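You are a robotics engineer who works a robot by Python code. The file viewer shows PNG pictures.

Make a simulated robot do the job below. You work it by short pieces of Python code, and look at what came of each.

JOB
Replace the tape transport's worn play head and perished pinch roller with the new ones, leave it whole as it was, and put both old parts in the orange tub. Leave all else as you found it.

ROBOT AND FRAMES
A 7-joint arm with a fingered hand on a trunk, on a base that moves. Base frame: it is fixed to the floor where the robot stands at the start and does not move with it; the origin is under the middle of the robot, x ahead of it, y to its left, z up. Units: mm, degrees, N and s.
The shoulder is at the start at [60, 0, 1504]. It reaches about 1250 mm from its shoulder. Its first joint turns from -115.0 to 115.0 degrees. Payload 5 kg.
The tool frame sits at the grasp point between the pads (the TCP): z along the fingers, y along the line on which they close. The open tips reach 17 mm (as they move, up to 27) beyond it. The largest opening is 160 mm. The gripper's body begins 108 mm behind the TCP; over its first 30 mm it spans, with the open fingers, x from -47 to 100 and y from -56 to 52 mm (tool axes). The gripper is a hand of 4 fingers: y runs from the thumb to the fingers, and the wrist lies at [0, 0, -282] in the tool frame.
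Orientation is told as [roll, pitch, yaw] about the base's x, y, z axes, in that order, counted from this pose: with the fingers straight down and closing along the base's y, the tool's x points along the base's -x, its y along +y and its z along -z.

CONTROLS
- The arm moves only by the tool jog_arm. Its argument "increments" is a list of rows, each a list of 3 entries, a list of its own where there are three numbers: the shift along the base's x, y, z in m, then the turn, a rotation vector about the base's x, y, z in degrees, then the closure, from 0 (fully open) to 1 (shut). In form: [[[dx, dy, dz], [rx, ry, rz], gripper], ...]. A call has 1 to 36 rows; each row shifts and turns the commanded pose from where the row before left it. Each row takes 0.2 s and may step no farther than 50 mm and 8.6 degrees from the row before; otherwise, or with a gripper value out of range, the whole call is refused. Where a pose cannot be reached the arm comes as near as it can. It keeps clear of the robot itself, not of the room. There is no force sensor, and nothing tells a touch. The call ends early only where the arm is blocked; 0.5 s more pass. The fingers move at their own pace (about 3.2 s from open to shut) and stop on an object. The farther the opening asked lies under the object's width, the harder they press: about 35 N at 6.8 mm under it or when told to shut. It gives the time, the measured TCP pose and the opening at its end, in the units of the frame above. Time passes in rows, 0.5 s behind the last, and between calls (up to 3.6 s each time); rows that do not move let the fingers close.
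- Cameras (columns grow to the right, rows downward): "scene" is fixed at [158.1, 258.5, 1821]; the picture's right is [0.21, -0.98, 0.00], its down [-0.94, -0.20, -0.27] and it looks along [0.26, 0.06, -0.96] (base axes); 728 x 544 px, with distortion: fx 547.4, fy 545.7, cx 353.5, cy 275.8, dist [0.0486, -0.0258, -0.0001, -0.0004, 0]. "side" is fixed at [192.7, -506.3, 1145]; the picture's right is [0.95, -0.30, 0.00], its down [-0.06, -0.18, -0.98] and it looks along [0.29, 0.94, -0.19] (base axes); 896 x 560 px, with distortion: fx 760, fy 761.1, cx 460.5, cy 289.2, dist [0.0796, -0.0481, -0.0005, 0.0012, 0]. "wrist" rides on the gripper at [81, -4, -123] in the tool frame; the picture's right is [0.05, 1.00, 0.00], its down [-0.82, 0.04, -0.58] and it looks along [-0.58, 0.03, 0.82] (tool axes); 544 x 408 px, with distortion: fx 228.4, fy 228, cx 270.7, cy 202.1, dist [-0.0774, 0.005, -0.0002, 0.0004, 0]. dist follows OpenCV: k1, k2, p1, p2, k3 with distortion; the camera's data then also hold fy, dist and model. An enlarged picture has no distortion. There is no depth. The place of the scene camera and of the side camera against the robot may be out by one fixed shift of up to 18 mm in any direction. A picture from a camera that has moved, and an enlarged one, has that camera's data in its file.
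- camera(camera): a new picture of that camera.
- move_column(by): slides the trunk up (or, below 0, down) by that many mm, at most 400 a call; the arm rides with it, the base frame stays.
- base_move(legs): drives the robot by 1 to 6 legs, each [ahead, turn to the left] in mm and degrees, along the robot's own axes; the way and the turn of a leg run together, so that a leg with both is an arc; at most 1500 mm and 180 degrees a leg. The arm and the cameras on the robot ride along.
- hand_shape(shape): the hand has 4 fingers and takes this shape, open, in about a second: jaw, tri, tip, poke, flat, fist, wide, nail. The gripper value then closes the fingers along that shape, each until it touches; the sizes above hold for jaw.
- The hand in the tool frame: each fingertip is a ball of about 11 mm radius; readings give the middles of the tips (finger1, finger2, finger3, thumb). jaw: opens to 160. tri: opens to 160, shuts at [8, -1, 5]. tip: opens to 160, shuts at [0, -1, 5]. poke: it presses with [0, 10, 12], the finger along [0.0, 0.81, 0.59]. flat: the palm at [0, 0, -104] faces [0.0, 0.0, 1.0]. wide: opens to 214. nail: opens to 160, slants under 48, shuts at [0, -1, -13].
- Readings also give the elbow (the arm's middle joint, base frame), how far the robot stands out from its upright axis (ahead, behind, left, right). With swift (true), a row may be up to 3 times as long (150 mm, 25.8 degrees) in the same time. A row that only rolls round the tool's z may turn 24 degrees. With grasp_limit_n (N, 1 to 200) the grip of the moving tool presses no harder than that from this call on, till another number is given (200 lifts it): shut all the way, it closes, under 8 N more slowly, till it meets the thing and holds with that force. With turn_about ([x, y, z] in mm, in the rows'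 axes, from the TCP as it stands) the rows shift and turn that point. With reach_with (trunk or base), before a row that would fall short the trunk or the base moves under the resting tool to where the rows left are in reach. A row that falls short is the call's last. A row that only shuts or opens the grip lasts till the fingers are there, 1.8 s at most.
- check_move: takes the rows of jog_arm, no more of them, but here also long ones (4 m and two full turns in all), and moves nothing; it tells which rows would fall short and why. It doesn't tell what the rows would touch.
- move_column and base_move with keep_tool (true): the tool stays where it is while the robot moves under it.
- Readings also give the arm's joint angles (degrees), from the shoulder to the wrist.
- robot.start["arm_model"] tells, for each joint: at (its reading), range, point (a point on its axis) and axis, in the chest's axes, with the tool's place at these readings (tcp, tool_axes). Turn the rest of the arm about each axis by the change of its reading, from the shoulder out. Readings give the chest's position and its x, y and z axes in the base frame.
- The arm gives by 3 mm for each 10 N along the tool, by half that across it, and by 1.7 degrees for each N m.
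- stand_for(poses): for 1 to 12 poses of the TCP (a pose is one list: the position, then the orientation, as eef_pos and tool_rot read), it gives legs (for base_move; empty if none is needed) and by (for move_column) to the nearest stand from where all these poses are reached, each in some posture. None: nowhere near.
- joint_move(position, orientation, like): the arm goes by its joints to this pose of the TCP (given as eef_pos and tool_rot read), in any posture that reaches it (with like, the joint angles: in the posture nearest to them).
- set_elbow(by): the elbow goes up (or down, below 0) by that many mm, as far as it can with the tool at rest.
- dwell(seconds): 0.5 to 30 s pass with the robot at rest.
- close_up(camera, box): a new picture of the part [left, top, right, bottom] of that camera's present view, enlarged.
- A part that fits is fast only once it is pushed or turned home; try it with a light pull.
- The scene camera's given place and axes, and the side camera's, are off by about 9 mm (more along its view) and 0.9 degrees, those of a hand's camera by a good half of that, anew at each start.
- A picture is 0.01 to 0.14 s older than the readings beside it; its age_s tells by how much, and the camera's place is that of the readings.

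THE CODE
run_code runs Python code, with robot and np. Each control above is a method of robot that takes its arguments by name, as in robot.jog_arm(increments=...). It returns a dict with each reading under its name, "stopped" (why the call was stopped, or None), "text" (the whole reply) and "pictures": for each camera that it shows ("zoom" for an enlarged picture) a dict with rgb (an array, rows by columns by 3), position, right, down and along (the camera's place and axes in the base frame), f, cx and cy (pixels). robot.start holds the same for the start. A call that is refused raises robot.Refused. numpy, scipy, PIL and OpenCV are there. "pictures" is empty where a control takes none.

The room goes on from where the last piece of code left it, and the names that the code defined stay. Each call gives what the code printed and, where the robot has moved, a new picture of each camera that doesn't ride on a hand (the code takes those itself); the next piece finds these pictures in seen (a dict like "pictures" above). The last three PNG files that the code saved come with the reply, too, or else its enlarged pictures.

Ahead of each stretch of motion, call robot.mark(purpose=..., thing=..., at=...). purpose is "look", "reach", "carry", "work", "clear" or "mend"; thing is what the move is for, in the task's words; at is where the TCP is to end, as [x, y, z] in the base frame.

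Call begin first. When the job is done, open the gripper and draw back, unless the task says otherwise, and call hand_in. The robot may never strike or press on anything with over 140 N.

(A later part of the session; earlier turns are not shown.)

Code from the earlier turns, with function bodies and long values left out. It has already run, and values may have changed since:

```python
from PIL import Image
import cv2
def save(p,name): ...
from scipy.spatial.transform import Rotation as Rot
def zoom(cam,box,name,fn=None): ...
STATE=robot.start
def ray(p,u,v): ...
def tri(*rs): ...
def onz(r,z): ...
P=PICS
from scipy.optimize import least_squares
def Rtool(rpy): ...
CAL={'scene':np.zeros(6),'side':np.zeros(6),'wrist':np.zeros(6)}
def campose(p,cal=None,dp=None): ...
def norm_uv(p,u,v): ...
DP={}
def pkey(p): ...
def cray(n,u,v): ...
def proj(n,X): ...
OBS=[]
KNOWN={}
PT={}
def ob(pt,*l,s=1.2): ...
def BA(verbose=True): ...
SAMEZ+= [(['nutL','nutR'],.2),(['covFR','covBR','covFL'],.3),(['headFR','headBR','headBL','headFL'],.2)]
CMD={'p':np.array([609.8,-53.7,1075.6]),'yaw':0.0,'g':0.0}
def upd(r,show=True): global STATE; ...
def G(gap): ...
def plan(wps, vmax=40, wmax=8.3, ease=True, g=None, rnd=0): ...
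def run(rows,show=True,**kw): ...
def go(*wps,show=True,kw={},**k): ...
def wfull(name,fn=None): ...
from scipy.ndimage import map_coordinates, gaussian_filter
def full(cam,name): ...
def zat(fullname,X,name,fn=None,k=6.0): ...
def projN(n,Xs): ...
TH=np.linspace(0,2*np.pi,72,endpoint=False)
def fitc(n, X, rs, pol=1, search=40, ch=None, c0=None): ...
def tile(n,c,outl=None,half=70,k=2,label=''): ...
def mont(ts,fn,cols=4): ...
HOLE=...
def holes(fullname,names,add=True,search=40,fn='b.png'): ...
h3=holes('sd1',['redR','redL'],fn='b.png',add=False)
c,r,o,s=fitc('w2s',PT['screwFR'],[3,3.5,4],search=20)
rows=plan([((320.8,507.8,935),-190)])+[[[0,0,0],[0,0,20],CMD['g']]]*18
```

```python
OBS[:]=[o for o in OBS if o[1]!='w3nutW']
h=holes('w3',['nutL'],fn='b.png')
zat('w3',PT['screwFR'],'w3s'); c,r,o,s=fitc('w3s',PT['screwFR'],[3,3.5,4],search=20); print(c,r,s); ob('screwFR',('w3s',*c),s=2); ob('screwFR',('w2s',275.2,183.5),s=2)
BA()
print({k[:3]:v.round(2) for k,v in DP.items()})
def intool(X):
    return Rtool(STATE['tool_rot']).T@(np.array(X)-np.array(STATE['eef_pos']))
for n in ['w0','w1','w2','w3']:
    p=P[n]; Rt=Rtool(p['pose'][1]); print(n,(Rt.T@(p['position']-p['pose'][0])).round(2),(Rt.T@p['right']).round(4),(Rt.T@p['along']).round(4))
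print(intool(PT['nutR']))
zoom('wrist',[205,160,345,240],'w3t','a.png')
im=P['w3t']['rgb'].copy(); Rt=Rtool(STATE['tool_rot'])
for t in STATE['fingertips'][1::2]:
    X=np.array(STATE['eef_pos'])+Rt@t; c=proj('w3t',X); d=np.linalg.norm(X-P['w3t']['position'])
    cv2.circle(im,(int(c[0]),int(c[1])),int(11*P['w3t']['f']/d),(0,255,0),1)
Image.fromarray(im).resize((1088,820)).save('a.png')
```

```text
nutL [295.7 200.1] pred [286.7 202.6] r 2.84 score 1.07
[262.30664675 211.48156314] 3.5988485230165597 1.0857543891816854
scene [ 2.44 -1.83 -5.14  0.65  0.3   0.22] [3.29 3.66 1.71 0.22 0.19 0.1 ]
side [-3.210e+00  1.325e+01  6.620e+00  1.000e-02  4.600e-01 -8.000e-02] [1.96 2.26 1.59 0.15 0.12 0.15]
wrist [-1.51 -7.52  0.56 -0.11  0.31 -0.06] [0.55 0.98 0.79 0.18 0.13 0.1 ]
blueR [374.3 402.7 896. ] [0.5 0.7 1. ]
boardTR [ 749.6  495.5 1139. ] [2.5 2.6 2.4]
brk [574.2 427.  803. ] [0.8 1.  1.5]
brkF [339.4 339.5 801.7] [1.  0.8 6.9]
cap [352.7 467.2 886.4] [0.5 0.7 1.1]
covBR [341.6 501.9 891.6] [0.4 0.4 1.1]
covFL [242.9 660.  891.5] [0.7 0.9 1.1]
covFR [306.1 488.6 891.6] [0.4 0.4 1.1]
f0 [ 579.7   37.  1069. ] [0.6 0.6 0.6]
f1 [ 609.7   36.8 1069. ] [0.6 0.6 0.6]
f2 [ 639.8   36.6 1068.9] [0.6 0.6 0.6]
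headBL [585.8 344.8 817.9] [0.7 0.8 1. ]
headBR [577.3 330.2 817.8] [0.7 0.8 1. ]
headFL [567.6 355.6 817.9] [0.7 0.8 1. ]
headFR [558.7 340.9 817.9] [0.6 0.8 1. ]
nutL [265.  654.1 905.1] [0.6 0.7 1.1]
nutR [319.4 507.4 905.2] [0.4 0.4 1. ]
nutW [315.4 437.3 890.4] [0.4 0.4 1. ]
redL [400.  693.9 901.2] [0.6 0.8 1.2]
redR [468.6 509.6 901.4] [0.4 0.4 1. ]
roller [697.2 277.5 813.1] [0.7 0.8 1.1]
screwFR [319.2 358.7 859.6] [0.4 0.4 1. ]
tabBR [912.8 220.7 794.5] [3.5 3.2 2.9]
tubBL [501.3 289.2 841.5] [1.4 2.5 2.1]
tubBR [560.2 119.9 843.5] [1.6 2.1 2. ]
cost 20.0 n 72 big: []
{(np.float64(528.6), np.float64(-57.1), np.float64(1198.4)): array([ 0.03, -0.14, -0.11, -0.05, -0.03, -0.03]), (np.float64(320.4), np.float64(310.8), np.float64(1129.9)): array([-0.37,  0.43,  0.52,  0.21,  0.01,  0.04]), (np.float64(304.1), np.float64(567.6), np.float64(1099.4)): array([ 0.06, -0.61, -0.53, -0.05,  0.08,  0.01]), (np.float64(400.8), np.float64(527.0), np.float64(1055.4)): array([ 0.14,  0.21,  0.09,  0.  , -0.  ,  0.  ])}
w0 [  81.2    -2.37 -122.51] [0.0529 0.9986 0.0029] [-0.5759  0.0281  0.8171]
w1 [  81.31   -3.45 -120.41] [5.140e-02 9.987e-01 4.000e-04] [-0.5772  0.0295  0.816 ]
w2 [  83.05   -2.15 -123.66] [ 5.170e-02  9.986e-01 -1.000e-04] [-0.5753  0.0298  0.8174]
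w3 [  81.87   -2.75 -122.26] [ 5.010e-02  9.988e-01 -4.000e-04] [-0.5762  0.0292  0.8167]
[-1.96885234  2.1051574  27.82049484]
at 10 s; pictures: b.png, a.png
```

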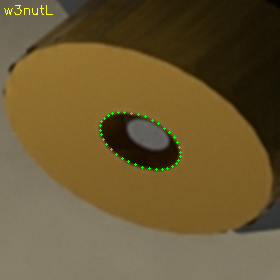

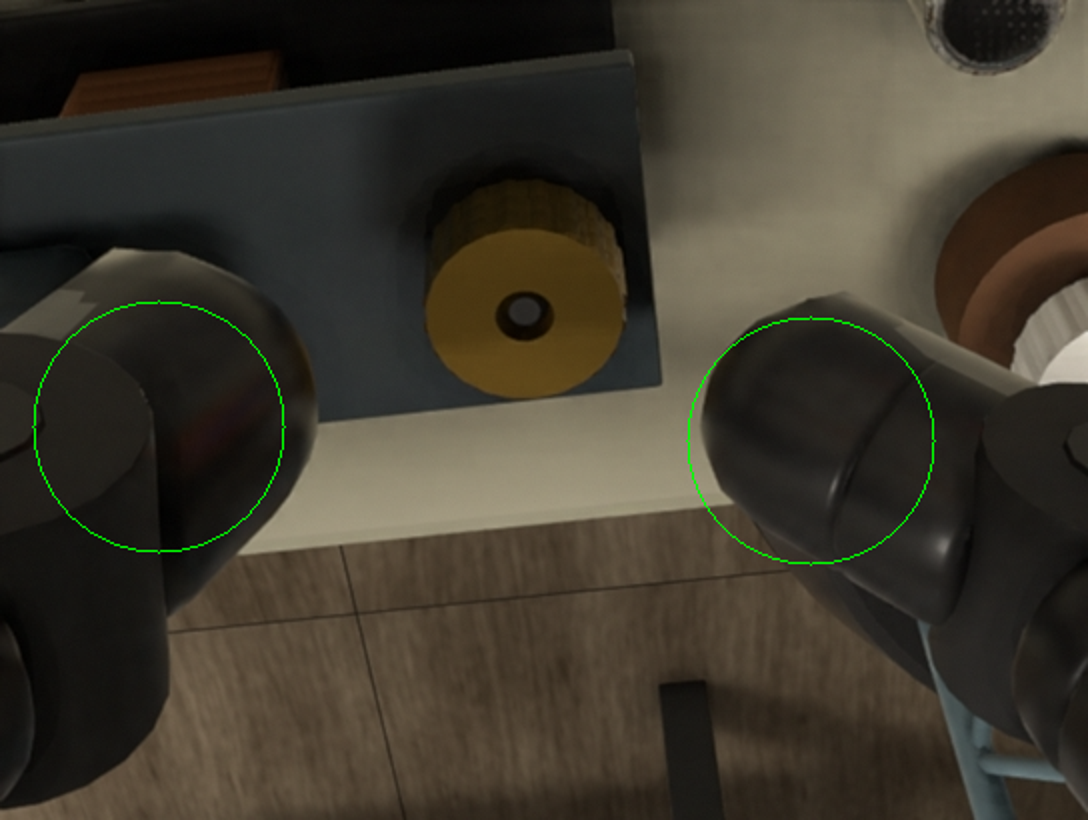

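```python
HEt=np.array([81.6,-2.9,-122.3]); 
_r=np.array([.0515,.9987,.0007]);_a=np.array([-.5762,.0292,.8168]); _d=np.cross(_a,_r)
U,_,Vt=np.linalg.svd(np.array([_r,_d,_a]).T); HER=U@Vt
def fuse(p):
    if p['cam']!='wrist': return p
    if 'rep' not in p: p['rep']=(np.array(p['position']),np.array([p['right'],p['down'],p['along']]).T,p['pose'][0].copy(),p['pose'][1].copy())
    o,Rc,t,rpy=p['rep']; U,_,Vt=np.linalg.svd(Rc); Rc=U@Vt
    Ra=Rtool(rpy); Rb=Rc@HER.T
    Rt=Ra@Rot.from_rotvec(.6*Rot.from_matrix(Ra.T@Rb).as_rotvec()).as_matrix()
    tf=.7*t+.3*(o-Rb@HEt)
    p['pose']=(tf,rpy); p['Rt']=Rt; p['position']=tf+Rt@HEt; M=Rt@HER; p['right'],p['down'],p['along']=M.T
    return p
for p in P.values(): fuse(p)
DP.clear()
_zoom0=zoom
def zoom(cam,box,name,fn=None): return fuse(_zoom0(cam,box,name,fn))
_wf0=wfull
def wfull(name,fn=None): return fuse(_wf0(name,fn))
TOBS=[]  # (picture,u,v,tool point,sigma mm)
def toolray(n,u,v,c=None):
    c=CAL['wrist'] if c is None else c
    o=HEt+HER@c[:3]; d=HER@Rot.from_rotvec(np.radians(c[3:])).as_matrix()@np.r_[norm_uv(P[n],u,v),1]; return o,d/np.linalg.norm(d)
def truetcp(n):
    p=P[n]; d=DP.get(pkey(p),np.zeros(6)); return p['pose'][0]+d[:3], Rot.from_rotvec(np.radians(d[3:])).as_matrix()@p['Rt']
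def BA(verbose=True,only=None):
    cnt={}
    for o in OBS: cnt[o[0]]=cnt.get(o[0],0)+1
    names=sorted(n for n in cnt if n in KNOWN or cnt[n]>1)
    obs=[o for o in OBS if o[0] in names]
    keys=sorted(set(pkey(P[o[1]]) for o in obs if P[o[1]]['cam']=='wrist'))
    x0=[CAL['scene'],CAL['side'],CAL['wrist']]+[DP.get(k,np.zeros(6)) for k in keys]
    for n in names:
        x0.append(KNOWN[n][0] if n in KNOWN else PT[n] if n in PT else tri(*[cray(*o[1:4]) for o in obs if o[0]==n])[0])
    x0=np.concatenate(x0); off=18+6*len(keys)
    uv=np.array([norm_uv(P[o[1]],o[2],o[3]) for o in obs]); W=np.array([P[o[1]]['f']/o[4] for o in obs])
    rep={}
    for o in obs: rep.setdefault(pkey(P[o[1]]),P[o[1]])
    ck=list(rep); ci=np.array([ck.index(pkey(P[o[1]])) for o in obs]); pi=np.array([names.index(o[0]) for o in obs])
    def f(x,det=False):
        cal={'scene':x[:6],'side':x[6:12],'wrist':x[12:18]}
        dp={k:x[18+6*i:24+6*i] for i,k in enumerate(keys)}
        XX=x[off:].reshape(-1,3); X=dict(zip(names,XX))
        cc=[campose(rep[k],cal,dp.get(k)) for k in ck]; O=np.array([c[0] for c in cc]);RR=np.array([c[1] for c in cc])
        q=np.einsum('nij,ni->nj',RR[ci],XX[pi]-O[ci]); r=(q[:,:2]/q[:,2:]-uv)*W[:,None]
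        if det: return cal,dp,X,r
        res=[r.ravel(),x[:3]/12,x[3:6]/.7,x[6:9]/12,x[9:12]/.7,x[12:15]/4,x[15:18]/.4]
        res+=[np.r_[d[:3]/.6,d[3:]/.07] for d in dp.values()]
        res+=[(X[n]-KNOWN[n][0])/KNOWN[n][1] for n in names if n in KNOWN]
        for n,u,v,T,sg in TOBS:
            o,d=toolray(n,u,v,cal['wrist']); res.append(np.cross(d,np.array(T)-o)/sg)
        for grp,s in SAMEZ:
            z=np.array([X[n][2] for n in grp if n in X]); 
            if len(z)>1: res.append((z-z.mean())/s)
        return np.concatenate(res)
    s=least_squares(f,x0,loss='soft_l1',f_scale=2.5,x_scale='jac',max_nfev=25)
    cal,dp,X,res=f(s.x,True); CAL.update(cal); DP.update(dp); PT.update(X)
    sd=np.sqrt(np.diag(np.linalg.inv(s.jac.T@s.jac)))
    if verbose:
        for i,k in enumerate(cal): print(k,cal[k].round(2),sd[6*i:6*i+6].round(2))
        for i,n in enumerate(names):
            if only is None or n in only: print(n,X[n].round(1),sd[off+3*i:off+3*i+3].round(1))
    print('cost',round(s.cost,1),'n',len(obs),'big:',[(o[0],o[1],r.round(1).tolist()) for o,r in zip(obs,res) if np.linalg.norm(r)>3])
np.set_printoptions(suppress=True)
BA(only=['nutR','nutL','nutW','covFR'])
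for n in ['w0','w1','w2','w3']:
    t,Rt=truetcp(n); print(n,t.round(1),'read',P[n]['rep'][2],DP[pkey(P[n])].round(2))
t,Rt=truetcp('w3'); print(Rt.T@(PT['nutR']-t))
def drawtips(n,fn,tips=None,k=2):
    im=np.array(Image.fromarray(P[n]['rgb']).resize((P[n]['rgb'].shape[1]*k,P[n]['rgb'].shape[0]*k),Image.BICUBIC)); t,Rt=truetcp(STN)
    for T,rad in zip(tips or STATE['fingertips'][1::2],[11,13]):
        X=t+Rt@np.array(T); o=campose(P[n],None,DP.get(pkey(P[n])))[0]; d=(X-o)/np.linalg.norm(X-o); a=np.cross(d,[0,0,1.]);a/=np.linalg.norm(a);b=np.cross(d,a)
        for q in projN(n,X+rad*(np.outer(np.cos(TH),a)+np.outer(np.sin(TH),b))): cv2.circle(im,(int((q[0]+.5)*k),int((q[1]+.5)*k)),1,(0,255,0),-1)
    Image.fromarray(im).save(fn)
STN='w3'; drawtips('w3t','a.png',[[0,28,6],[0,-30,4]])
zat('sd3',PT['nutR']+[0,0,25],'sd3n'); drawtips('sd3n','b.png',[[0,28,6],[0,-30,4]],k=1)
```

```text
scene [-0.35 -4.72 -5.01  0.46  0.47  0.24] [3.34 3.62 1.82 0.22 0.19 0.11]
side [-3.04 11.86  7.23 -0.06  0.43  0.04] [2.03 2.18 1.65 0.14 0.12 0.15]
wrist [-0.96 -6.73  0.47  0.08  0.21 -0.09] [0.62 1.   0.86 0.18 0.13 0.1 ]
covFR [306.  488.4 892.3] [0.5 0.6 1.1]
nutL [264.9 653.5 906. ] [0.7 0.8 1.1]
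nutR [319.2 507.1 906. ] [0.5 0.5 1.1]
nutW [315.2 437.3 891.1] [0.5 0.5 1. ]
cost 10.0 n 72 big: []
w0 [ 609.9  -54.5 1075.7] read [ 609.8  -54.3 1075.9] [-0.04 -0.27 -0.24 -0.02 -0.   -0.  ]
w1 [ 400.4  299.8 1008.8] read [ 400.6  299.8 1009.2] [-0.28  0.22  0.13  0.02  0.01  0.02]
w2 [320.9 486.7 975.8] read [320.6 486.4 975.6] [ 0.14 -0.22 -0.18 -0.   -0.    0.  ]
w3 [321.  509.9 933.2] read [320.9 509.9 933. ] [-0.02  0.02  0.2  -0.    0.   -0.01]
[-2.22771661  2.35130602 27.18014661]
at 10 s; pictures: a.png, b.png
```

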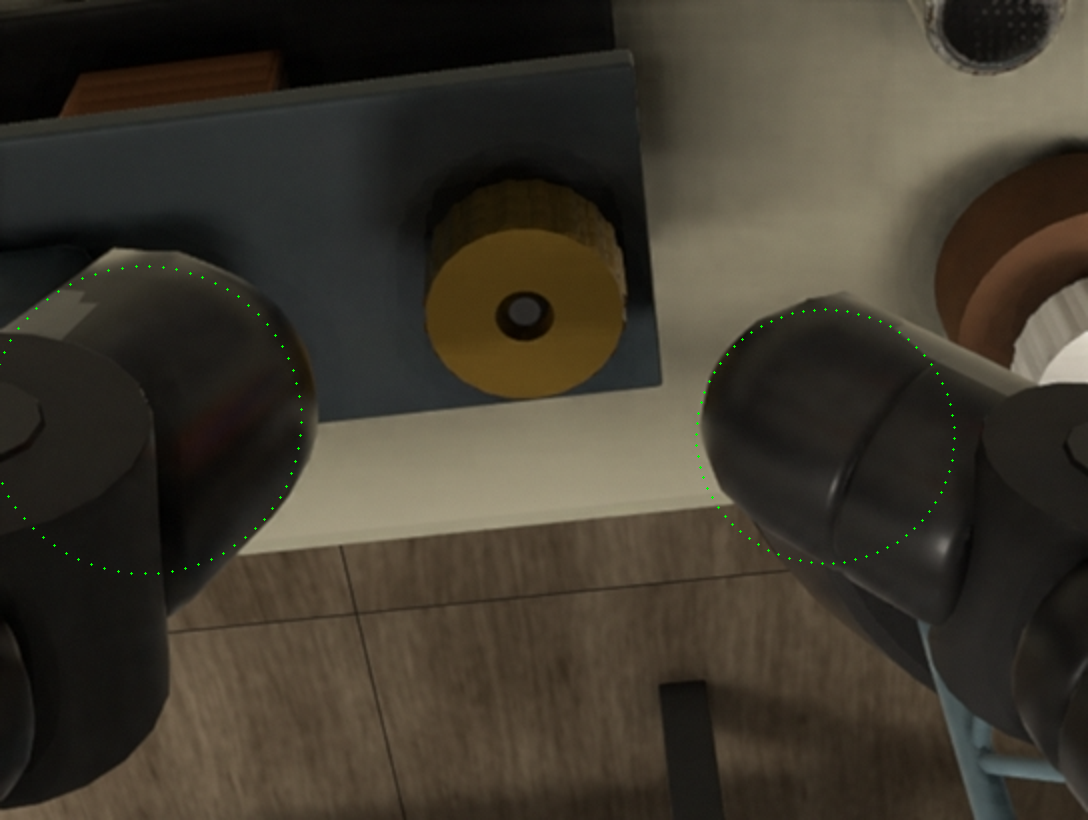

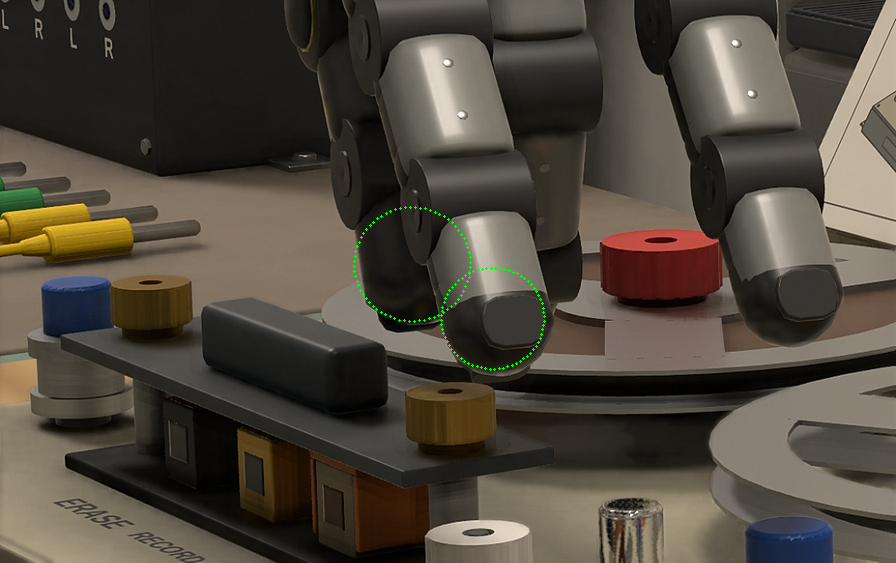

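```python
def rel(d=(0,0,0),dyaw=0,**k): return go((CMD['p']+np.array(d,float),CMD['yaw']+dyaw),**k)
def grip(g,lim=None,show=True):
    kw={} if lim is None else {'grasp_limit_n':lim}
    return run([[[0,0,0],[0,0,0],g]],show,**kw)
rows=plan([((319.0,505.2,909.4),-170)],vmax=8)
run(rows)
grip(1.0,30)
wfull('w4'); zoom('wrist',[205,160,345,240],'w4t'); STN='w4'; drawtips('w4t','a.png')
full('side','sd4'); zat('sd4',PT['nutR'],'sd4n','b.png')
```

```text
t 11.4 pos [318.8, 507.4, 912.4] rot [-0.2, 0.1, -170.0] gap 33.5 stop None | cmd [319.  505.2 909.4] -170.0 0.787
   tips [[29.5, 126.2, -14.6], [-0.2, 26.8, 6.4], [-30.4, 124.3, -15.7], [-0.5, -28.2, 4.1]] J [-78.8, 70.9, -18.3, 106.0, 78.0, 17.6, 75.2] elb [167.7, 472.1, 1629.7]
t 13.4 pos [320.1, 508.1, 911.2] rot [-0.2, 0.1, -170.0] gap 14.4 stop None | cmd [319.  505.2 909.4] -170.0 1.0
   tips [[30.6, 111.2, -3.8], [-0.1, 18.0, 5.7], [-30.0, 110.9, -4.2], [-0.1, -17.0, 2.9]] J [-79.0, 70.9, -18.4, 105.9, 77.9, 17.8, 75.5] elb [164.2, 475.3, 1633.8]
at 13 s; pictures: scene, side, a.png, b.png
```

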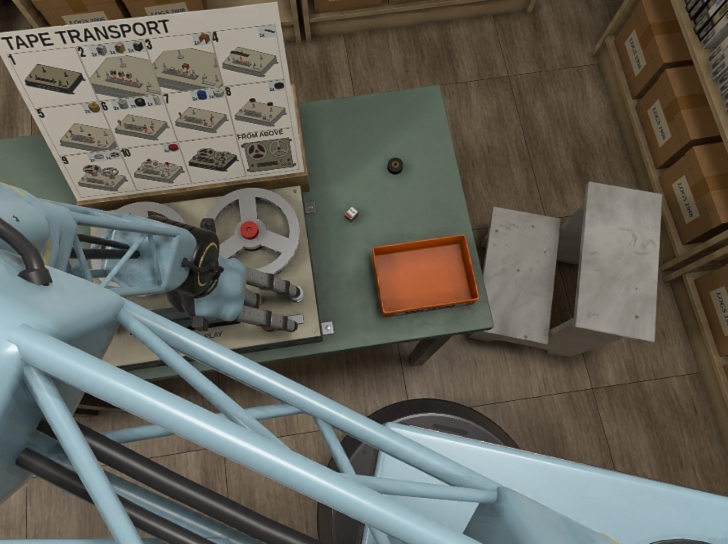

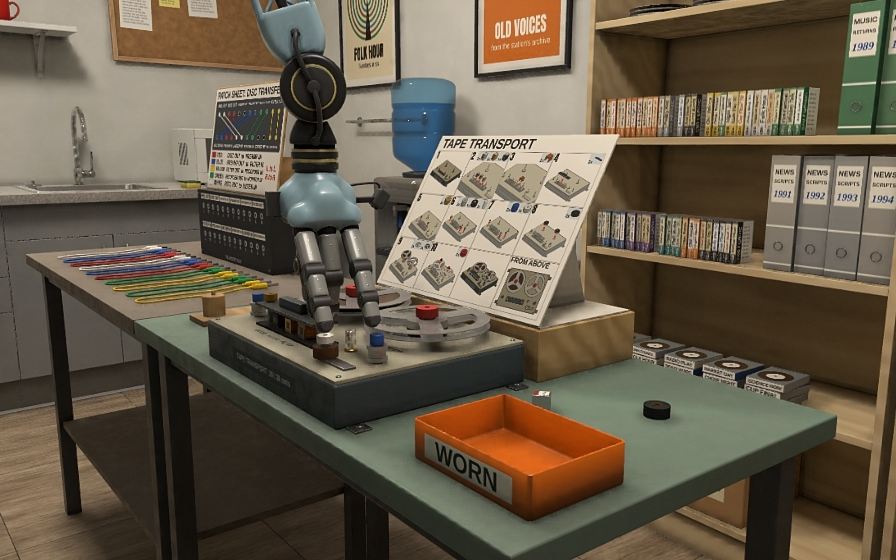

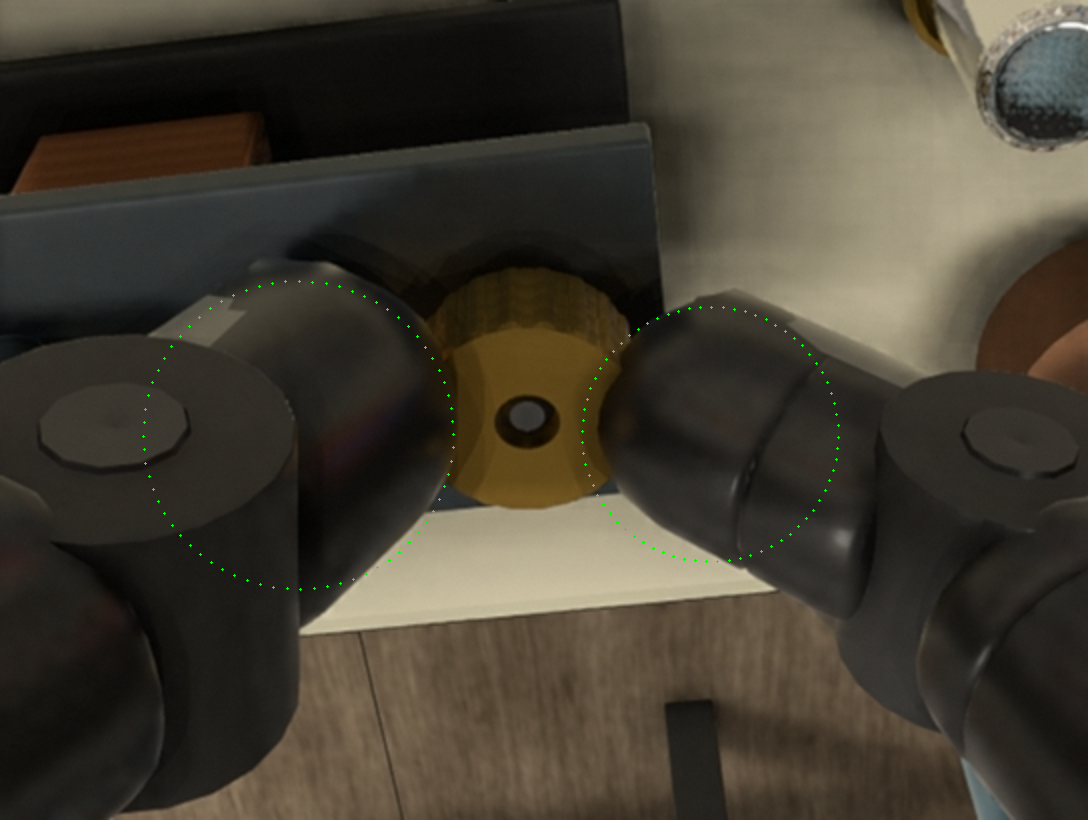

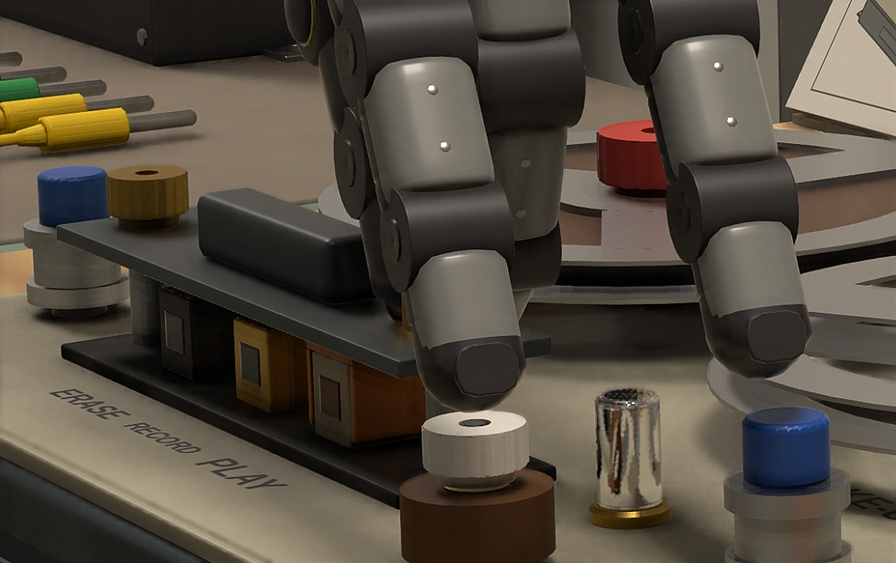

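```python
h=holes('w4',['nutR','nutL'],fn='b.png')
zat('w4',PT['screwFR'],'w4s'); c,r,o,s=fitc('w4s',PT['screwFR'],[3,3.5,4],search=20); print(c,r,s); ts=[tile('w4s',c,o)]
mont(ts,'c.png')
ob('covBR',('w4t',647/2-.25,126/2-.25),s=2); ob('covBR',('w3t',631/2-.25,52/2-.25),s=2); ob('covFR',('w3t',661/2-.25,385/2-.25),s=1.5)
BA(only=['nutR','nutL','nutW','covFR'])
t,Rt=truetcp('w4'); print(t,Rt.T@(PT['nutR']-t))
print(STATE['text'])
Image.fromarray(P['w4']['rgb']).resize((1088,816),Image.LANCZOS).save('a.png')
```

```text
nutR [284.2 195.8] pred [271.8 204.7] r 2.85 score 0.88
nutL [300.4 192.5] pred [290.  199.2] r 2.86 score 0.99
[267.52770093 198.27006748] 3.615347015035111 1.05955470586407
scene [-0.55 -4.42 -4.15  0.48  0.5   0.22] [3.29 3.57 1.78 0.21 0.19 0.1 ]
side [-2.64 11.74  7.55 -0.07  0.42  0.03] [2.   2.13 1.62 0.14 0.12 0.15]
wrist [-1.06 -6.34  0.75  0.1   0.21 -0.12] [0.57 0.98 0.84 0.17 0.12 0.09]
covFR [306.2 488.  892.2] [0.5 0.5 1.1]
nutL [265.  652.8 905.9] [0.7 0.8 1.1]
nutR [319.4 506.7 906. ] [0.5 0.4 1. ]
nutW [315.4 436.9 891. ] [0.4 0.4 1. ]
cost 16.0 n 77 big: []
[319.31735546 508.86325528 911.99700332] [-0.30917379  2.19588     5.99022698]
t: 13.4
eef_pos: [320.1, 508.1, 911.2]
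tool_rot: [-0.2, 0.1, -170.0]
finger_gap: 14.4
shape: tip
fingertips: [[30.6, 111.2, -3.8], [-0.1, 18.0, 5.7], [-30.0, 110.9, -4.2], [-0.1, -17.0, 2.9]]
joint angles: [-79.0, 70.9, -18.4, 105.9, 77.9, 17.8, 75.5]
elbow: [164.2, 475.3, 1633.8]
joints allow a turn about the tool's z of: [100.0, -360.0]
trunk travel left (down, up): [-859.0, 131.0]
robot x, y, heading: [1.9, 1.4, 0.0]
stands out: [425.0, 310.0, 584.0, 350.0]
chest position: [-0.4, 0.2, 1505.3]
chest axes: [[1.0, 0.0, 0.0001], [0.0, 1.0, -0.0003], [-0.0001, 0.0003, 1.0]]
at 13 s; pictures: b.png, c.png, a.png
```

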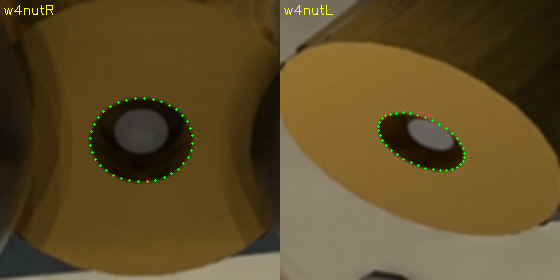

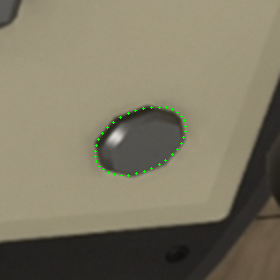

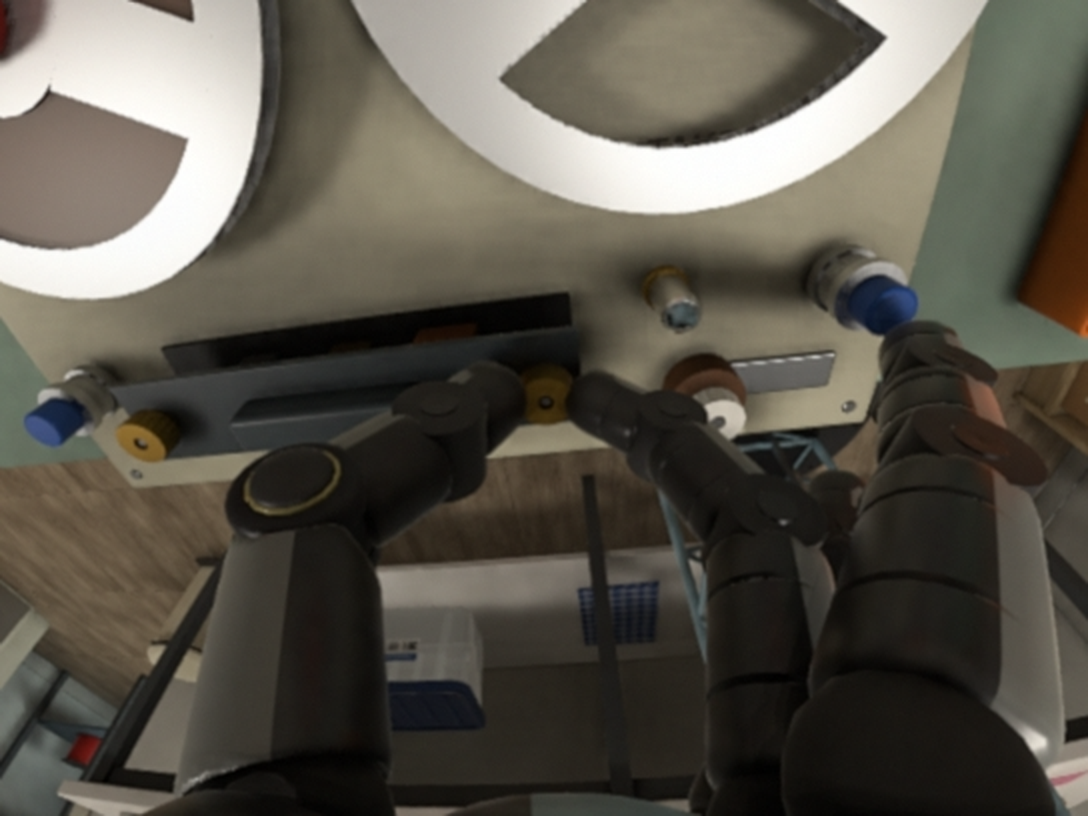

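```python
robot.mark(purpose='work',thing='right brass nut of the head cover (unscrew)',at=[319,507,913])
def ytool(yaw): a=np.radians(yaw); return np.array([-np.sin(a),np.cos(a),0])
def xtool(yaw): a=np.radians(yaw); return np.array([-np.cos(a),-np.sin(a),0])
run([[[0,0,0],[0,0,a],1.0] for a in [6,12,18,20,18,12,6]])
wfull('w5'); zoom('wrist',[205,160,345,240],'w5t'); STN='w5'; drawtips('w5t','a.png')
full('side','sd5'); zat('sd5',PT['nutR'],'sd5n','b.png'); drawtips('sd5n','c.png',k=1)
```

```text
t 15.2 pos [318.2, 507.1, 910.7] rot [0.0, 0.1, -78.1] gap 14.5 stop None | cmd [319.  505.2 909.4] -78.0 1.0
   tips [[30.4, 99.2, 2.6], [-0.1, 18.0, 5.7], [-29.9, 94.3, 3.6], [-0.1, -17.0, 2.9]] J [-67.9, 68.6, -5.6, 106.0, 44.5, 7.6, 9.8] elb [245.9, 445.6, 1649.5]
at 15 s; pictures: scene, side, a.png, b.png, c.png
```

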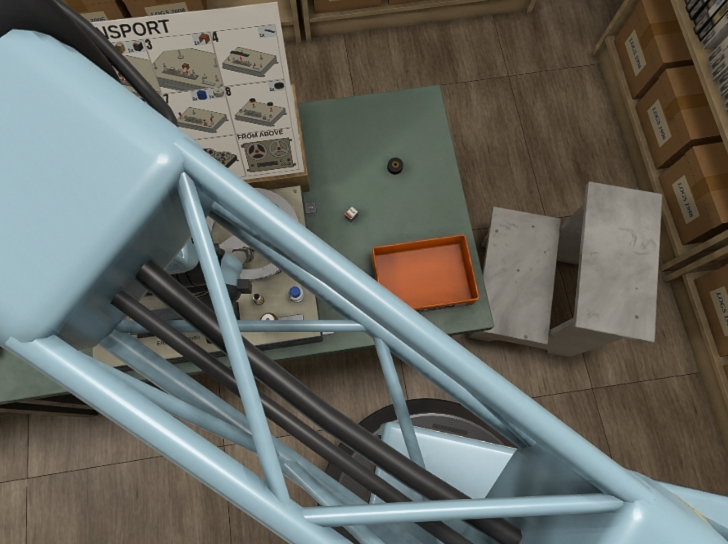

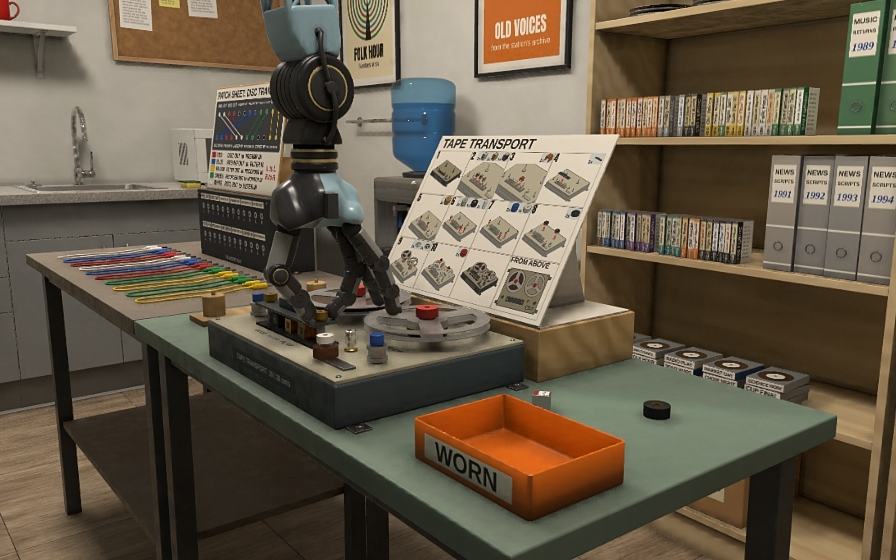

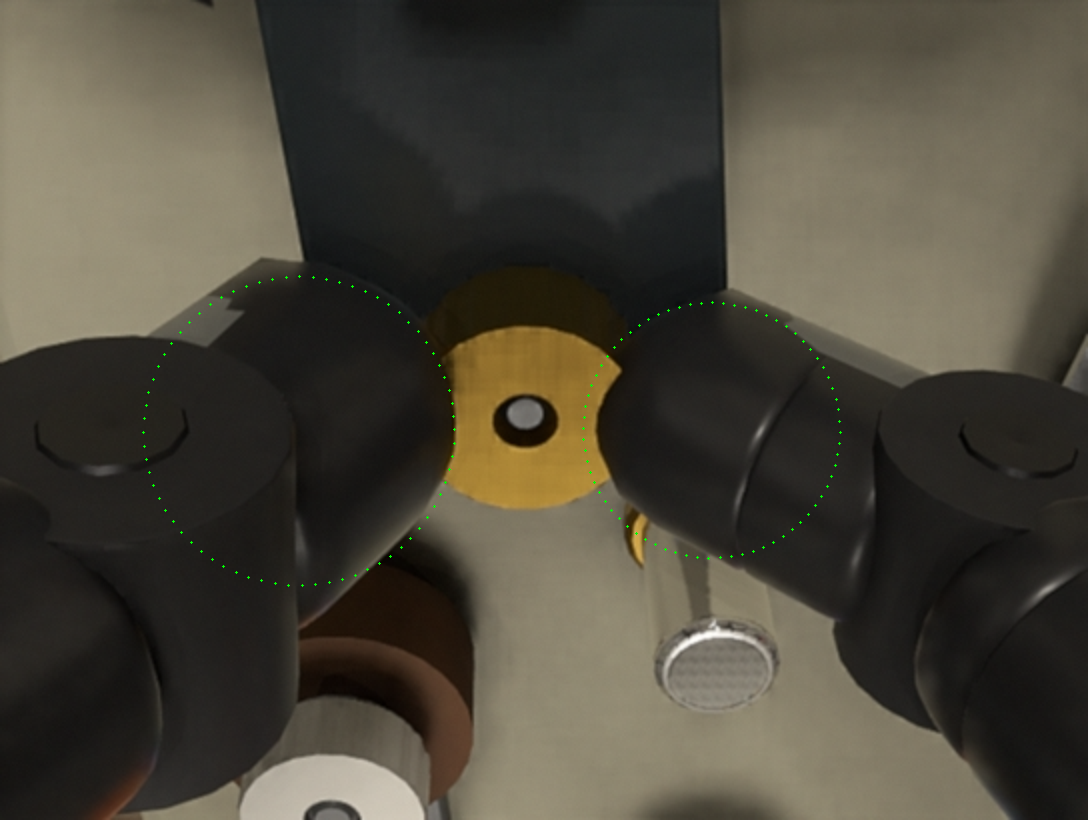

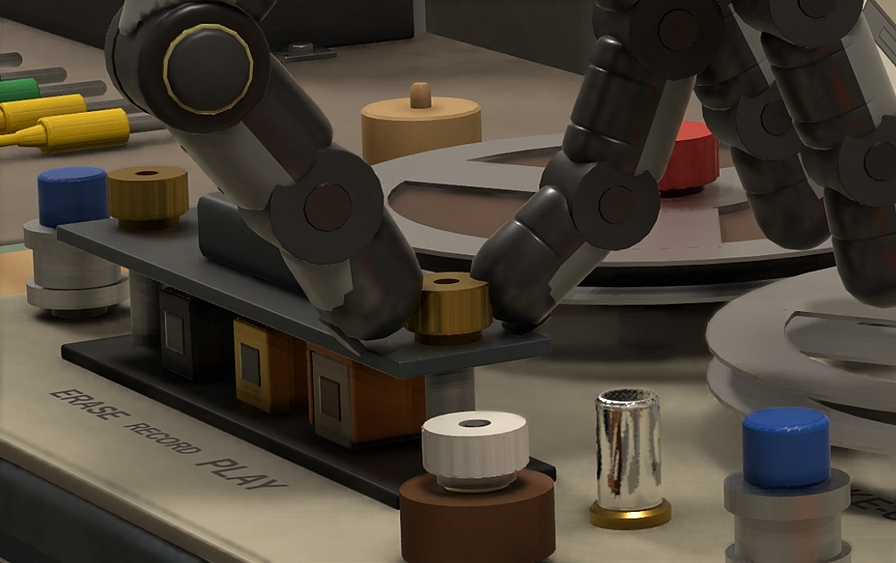

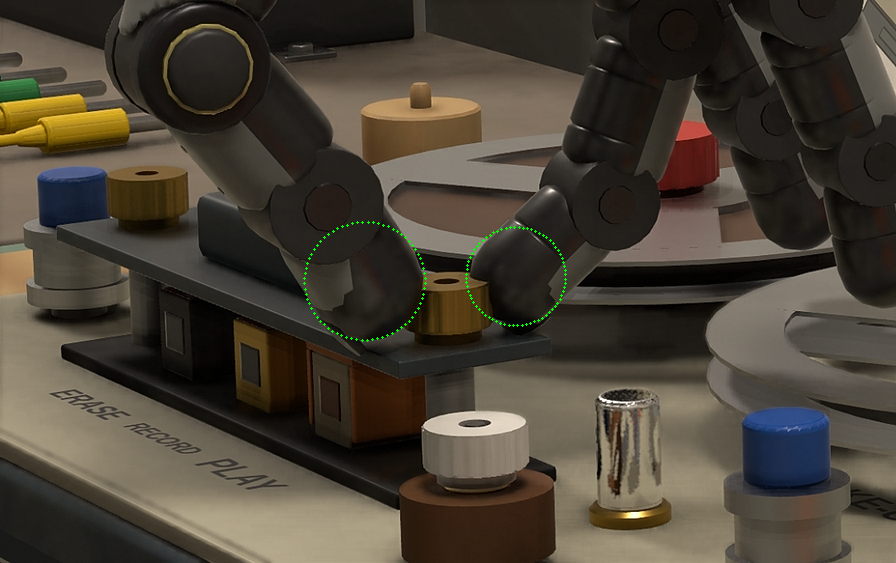

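```python
def rise(sdname,k,search=50):
    n=sdname+k; zat(sdname,PT[k],n); c,r,o,s=fitc(n,PT[k],HOLE[k],search=search)
    o_,d=cray(n,*c); X=PT[k]; t=((X-o_)[:2]@d[:2])/(d[:2]@d[:2]); Y=o_+t*d
    print(k,'rise',(Y-X).round(2),'score',round(s,2)); return tile(n,c,o,label=n)
r=robot.camera(camera='side'); print(r.keys(), r['text'])
full('side','sd6'); mont([rise('sd6','nutR',20),rise('sd6','nutL',20),rise('sd6','nutW',20)],'a.png')
zoom('side',[290,230,470,345],'sd6i','b.png')
wfull('w6','c.png')
```

```text
dict_keys(['stopped', 'text', 'taken', 'pictures']) taken
nutR rise [-0.02  0.    0.14] score 1.25
nutL rise [-0.01  0.    0.04] score 1.17
nutW rise [-0.13  0.02  0.05] score 1.58
at 15 s; pictures: a.png, b.png, c.png
```

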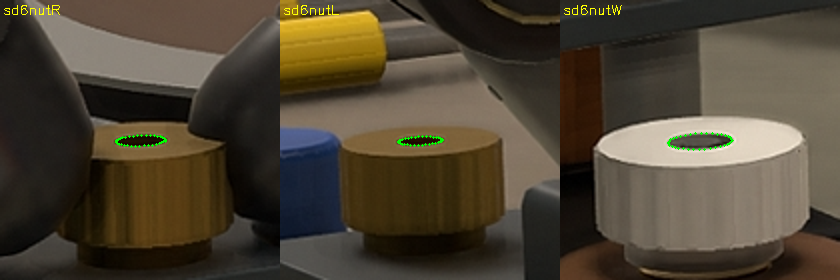

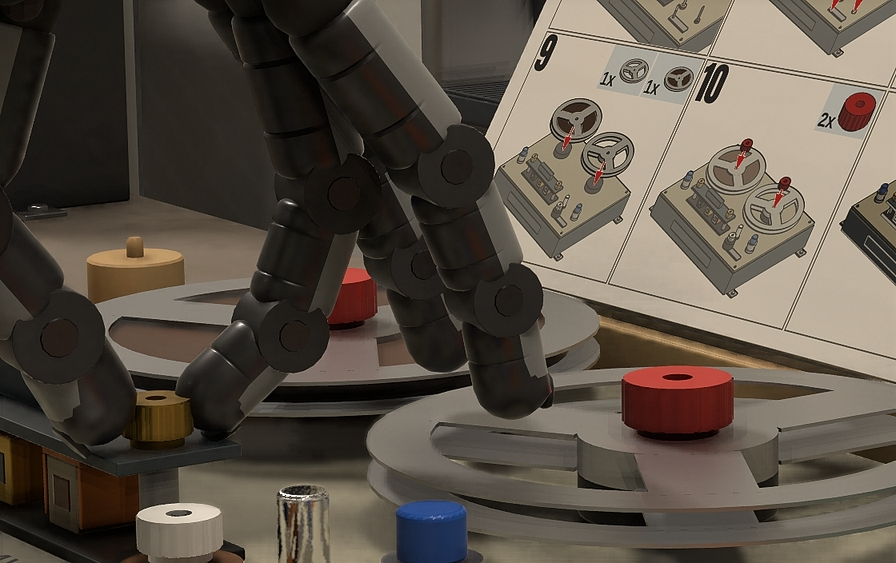

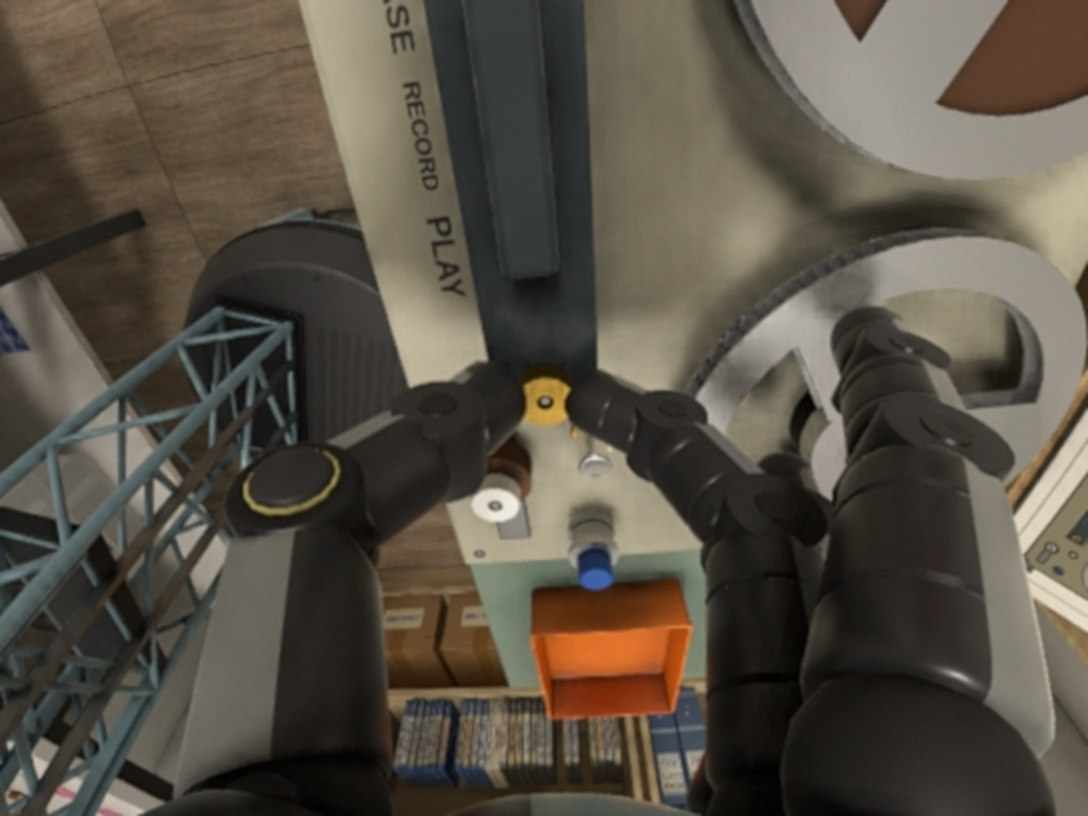

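```python
def ortho(n,X,half=12,res=12,yaw=0):
    g=np.arange(-half,half,1/res); a,b=np.meshgrid(g,g); Q=Rot.from_euler('z',yaw,degrees=True).as_matrix()
    Xs=np.array(X)+np.c_[-b.ravel(),-a.ravel(),0*a.ravel()]@Q.T; q=projN(n,Xs).astype(np.float32)
    return cv2.remap(P[n]['rgb'],q[:,0].reshape(a.shape),q[:,1].reshape(a.shape),cv2.INTER_CUBIC)
def enh(im,k=14):
    g=im.astype(float).sum(2); h=gaussian_filter(g,1.2); h=h/np.maximum(gaussian_filter(np.clip(h,np.percentile(h,30),None),14),1)
    c=h.shape[0]//2; m=np.median(h[c-80:c+80,c-80:c+80]); return np.repeat(np.clip(128+(h-m)*128*k,0,255).astype(np.uint8)[...,None],3,2)
h=holes('w6',['nutR','nutW'],fn='b.png')
BA(False)
ims=[ortho(n,PT['nutR']) for n in ['w1nutR','w2nutR','w4nutR','w6nutR']]
mont(ims+[enh(i,8) for i in ims],'a.png')
t,Rt=truetcp('w6'); print(t,Rt.T@(PT['nutR']-t),PT['nutR'])
```

```text
nutR [276.5 197.6] pred [272.  204.3] r 2.84 score 1.35
nutW [280.  194.9] pred [274.4 201.8] r 3.32 score 1.48
cost 18.1 n 79 big: []
[317.51672585 506.60178028 911.71817102] [-0.14801878  1.88660985  5.85889499] [319.38617367 506.85273278 905.85727992]
at 15 s; pictures: b.png, a.png
```

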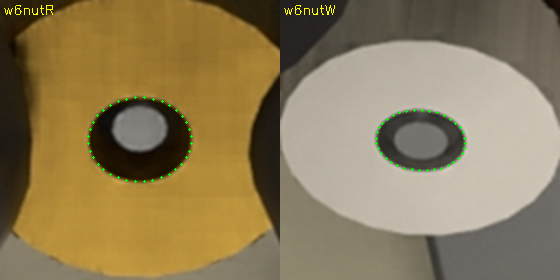

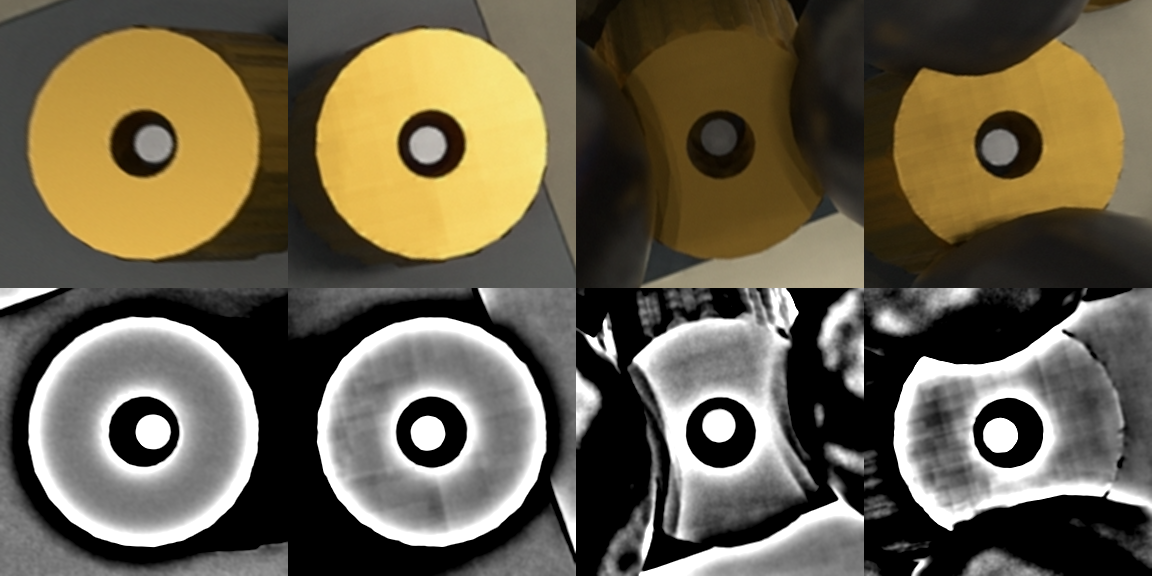

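```python
run([[[0,0,0.0003],[0,0,a],1.0] for a in [5,8,8,8,8,8,8,5]],grasp_limit_n=200)
full('side','sd7'); mont([rise('sd7','nutR',30),rise('sd7','nutL',20)],'b.png')
wfull('w7'); h=holes('w7',['nutR'],fn='c.png',add=False)
ims=[ortho(n,PT['nutR']) for n in ['w2nutR','w6nutR','w7nutR']]
mont(ims+[enh(i,8) for i in ims],'a.png',cols=3)
zat('sd7',PT['nutR'],'sd7n','c.png')
```

```text
t 17.1 pos [317.6, 505.6, 911.7] rot [0.0, 0.0, -20.0] gap 14.4 stop None | cmd [319.  505.2 911.8] -20.0 1.0
   tips [[30.4, 99.2, 2.6], [-0.1, 18.0, 5.7], [-29.9, 94.3, 3.6], [-0.1, -17.0, 2.9]] J [-64.3, 68.3, -1.6, 106.1, 15.0, 5.8, -21.3] elb [269.6, 433.4, 1649.3]
nutR rise [ 3.94 -0.52 -7.29] score 0.19
nutL rise [-0.02  0.   -0.03] score 1.18
nutR [272.5 197.7] pred [271.8 204.7] r 2.86 score 0.95
at 17 s; pictures: scene, side, b.png, a.png, c.png
```

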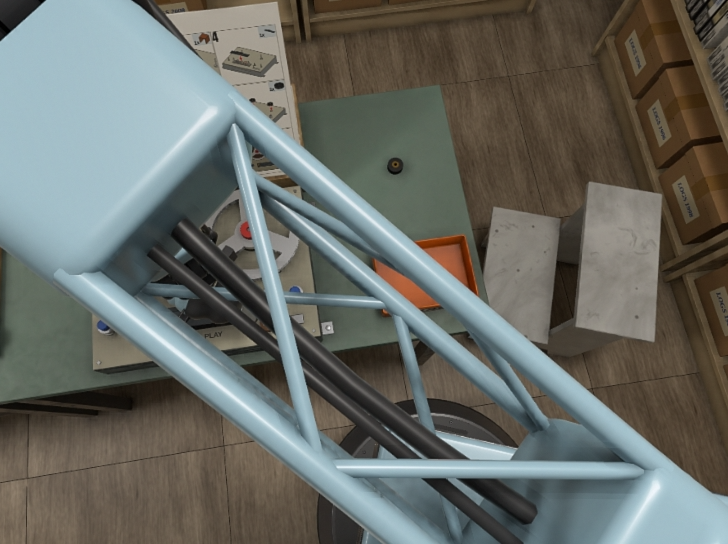

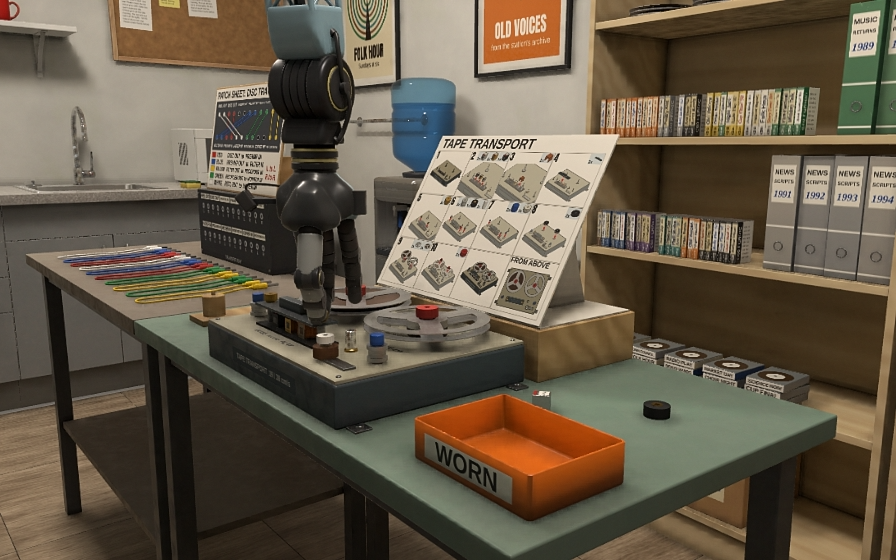

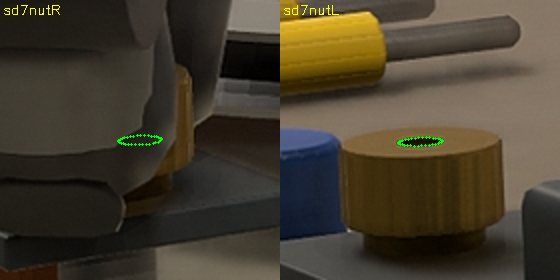

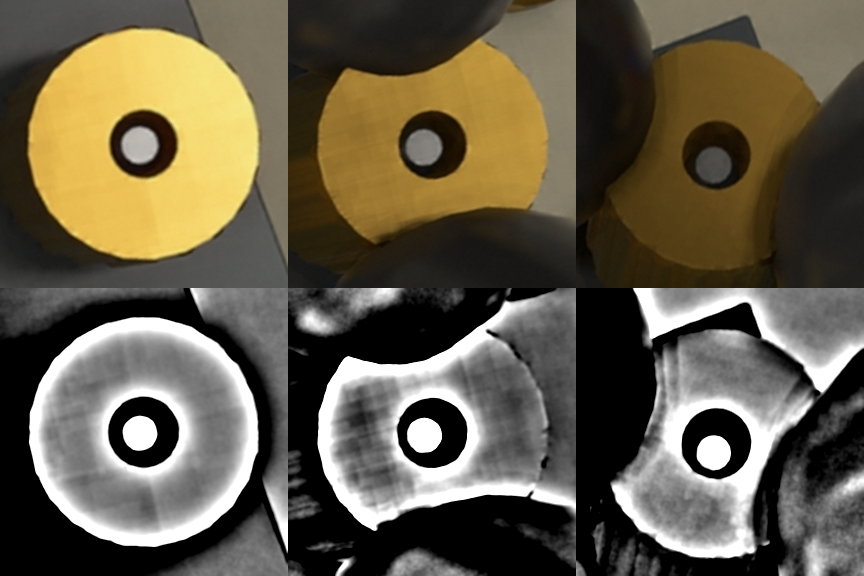

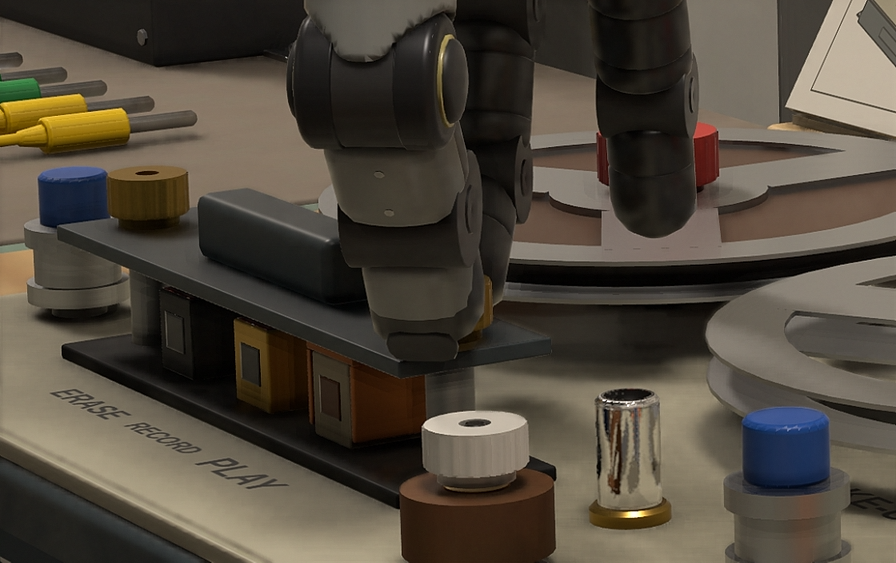

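```python
def studdepth(n,k,rs=[1.4,1.55,1.7],X=None):
    X=PT[k] if X is None else X
    c,r,o,s=fitc(n,X,HOLE[k],search=40); c2,r2,o2,s2=fitc(n,X,rs,pol=-1,search=22,c0=c)
    o_,d=cray(n,*c); A=onz((o_,d),X[2]); o_,d2=cray(n,*c2); t=((A-o_)[:2]@d2[:2])/(d2[:2]@d2[:2]); B=o_+t*d2
    print(n,'stud depth',round(A[2]-B[2],2),'lateral',(B-A)[:2].round(2),'r',round(r,2),round(r2,2)); return tile(n,c,np.r_[o,o2],label=n)
mont([studdepth(n,'nutR') for n in ['w3nutR','w4nutR','w6nutR','w7nutR']]+[studdepth('w4nutL','nutL'),studdepth('w6nutW','nutW',[1.8,2,2.2])],'a.png',cols=3)
zoom('wrist',[205,160,345,240],'w7t'); STN='w7'; drawtips('w7t','b.png')
```

```text
w3nutR stud depth 0.93 lateral [ 0.   -0.01] r 2.84 1.49
w4nutR stud depth 0.92 lateral [-0.  0.] r 2.84 1.5
w6nutR stud depth 1.11 lateral [-0. -0.] r 2.85 1.51
w7nutR stud depth 1.25 lateral [-0. -0.] r 2.86 1.51
w4nutL stud depth 0.78 lateral [-0.02 -0.02] r 2.86 1.47
w6nutW stud depth -0.0 lateral [-0.01 -0.  ] r 3.33 2.0
at 17 s; pictures: a.png, b.png
```

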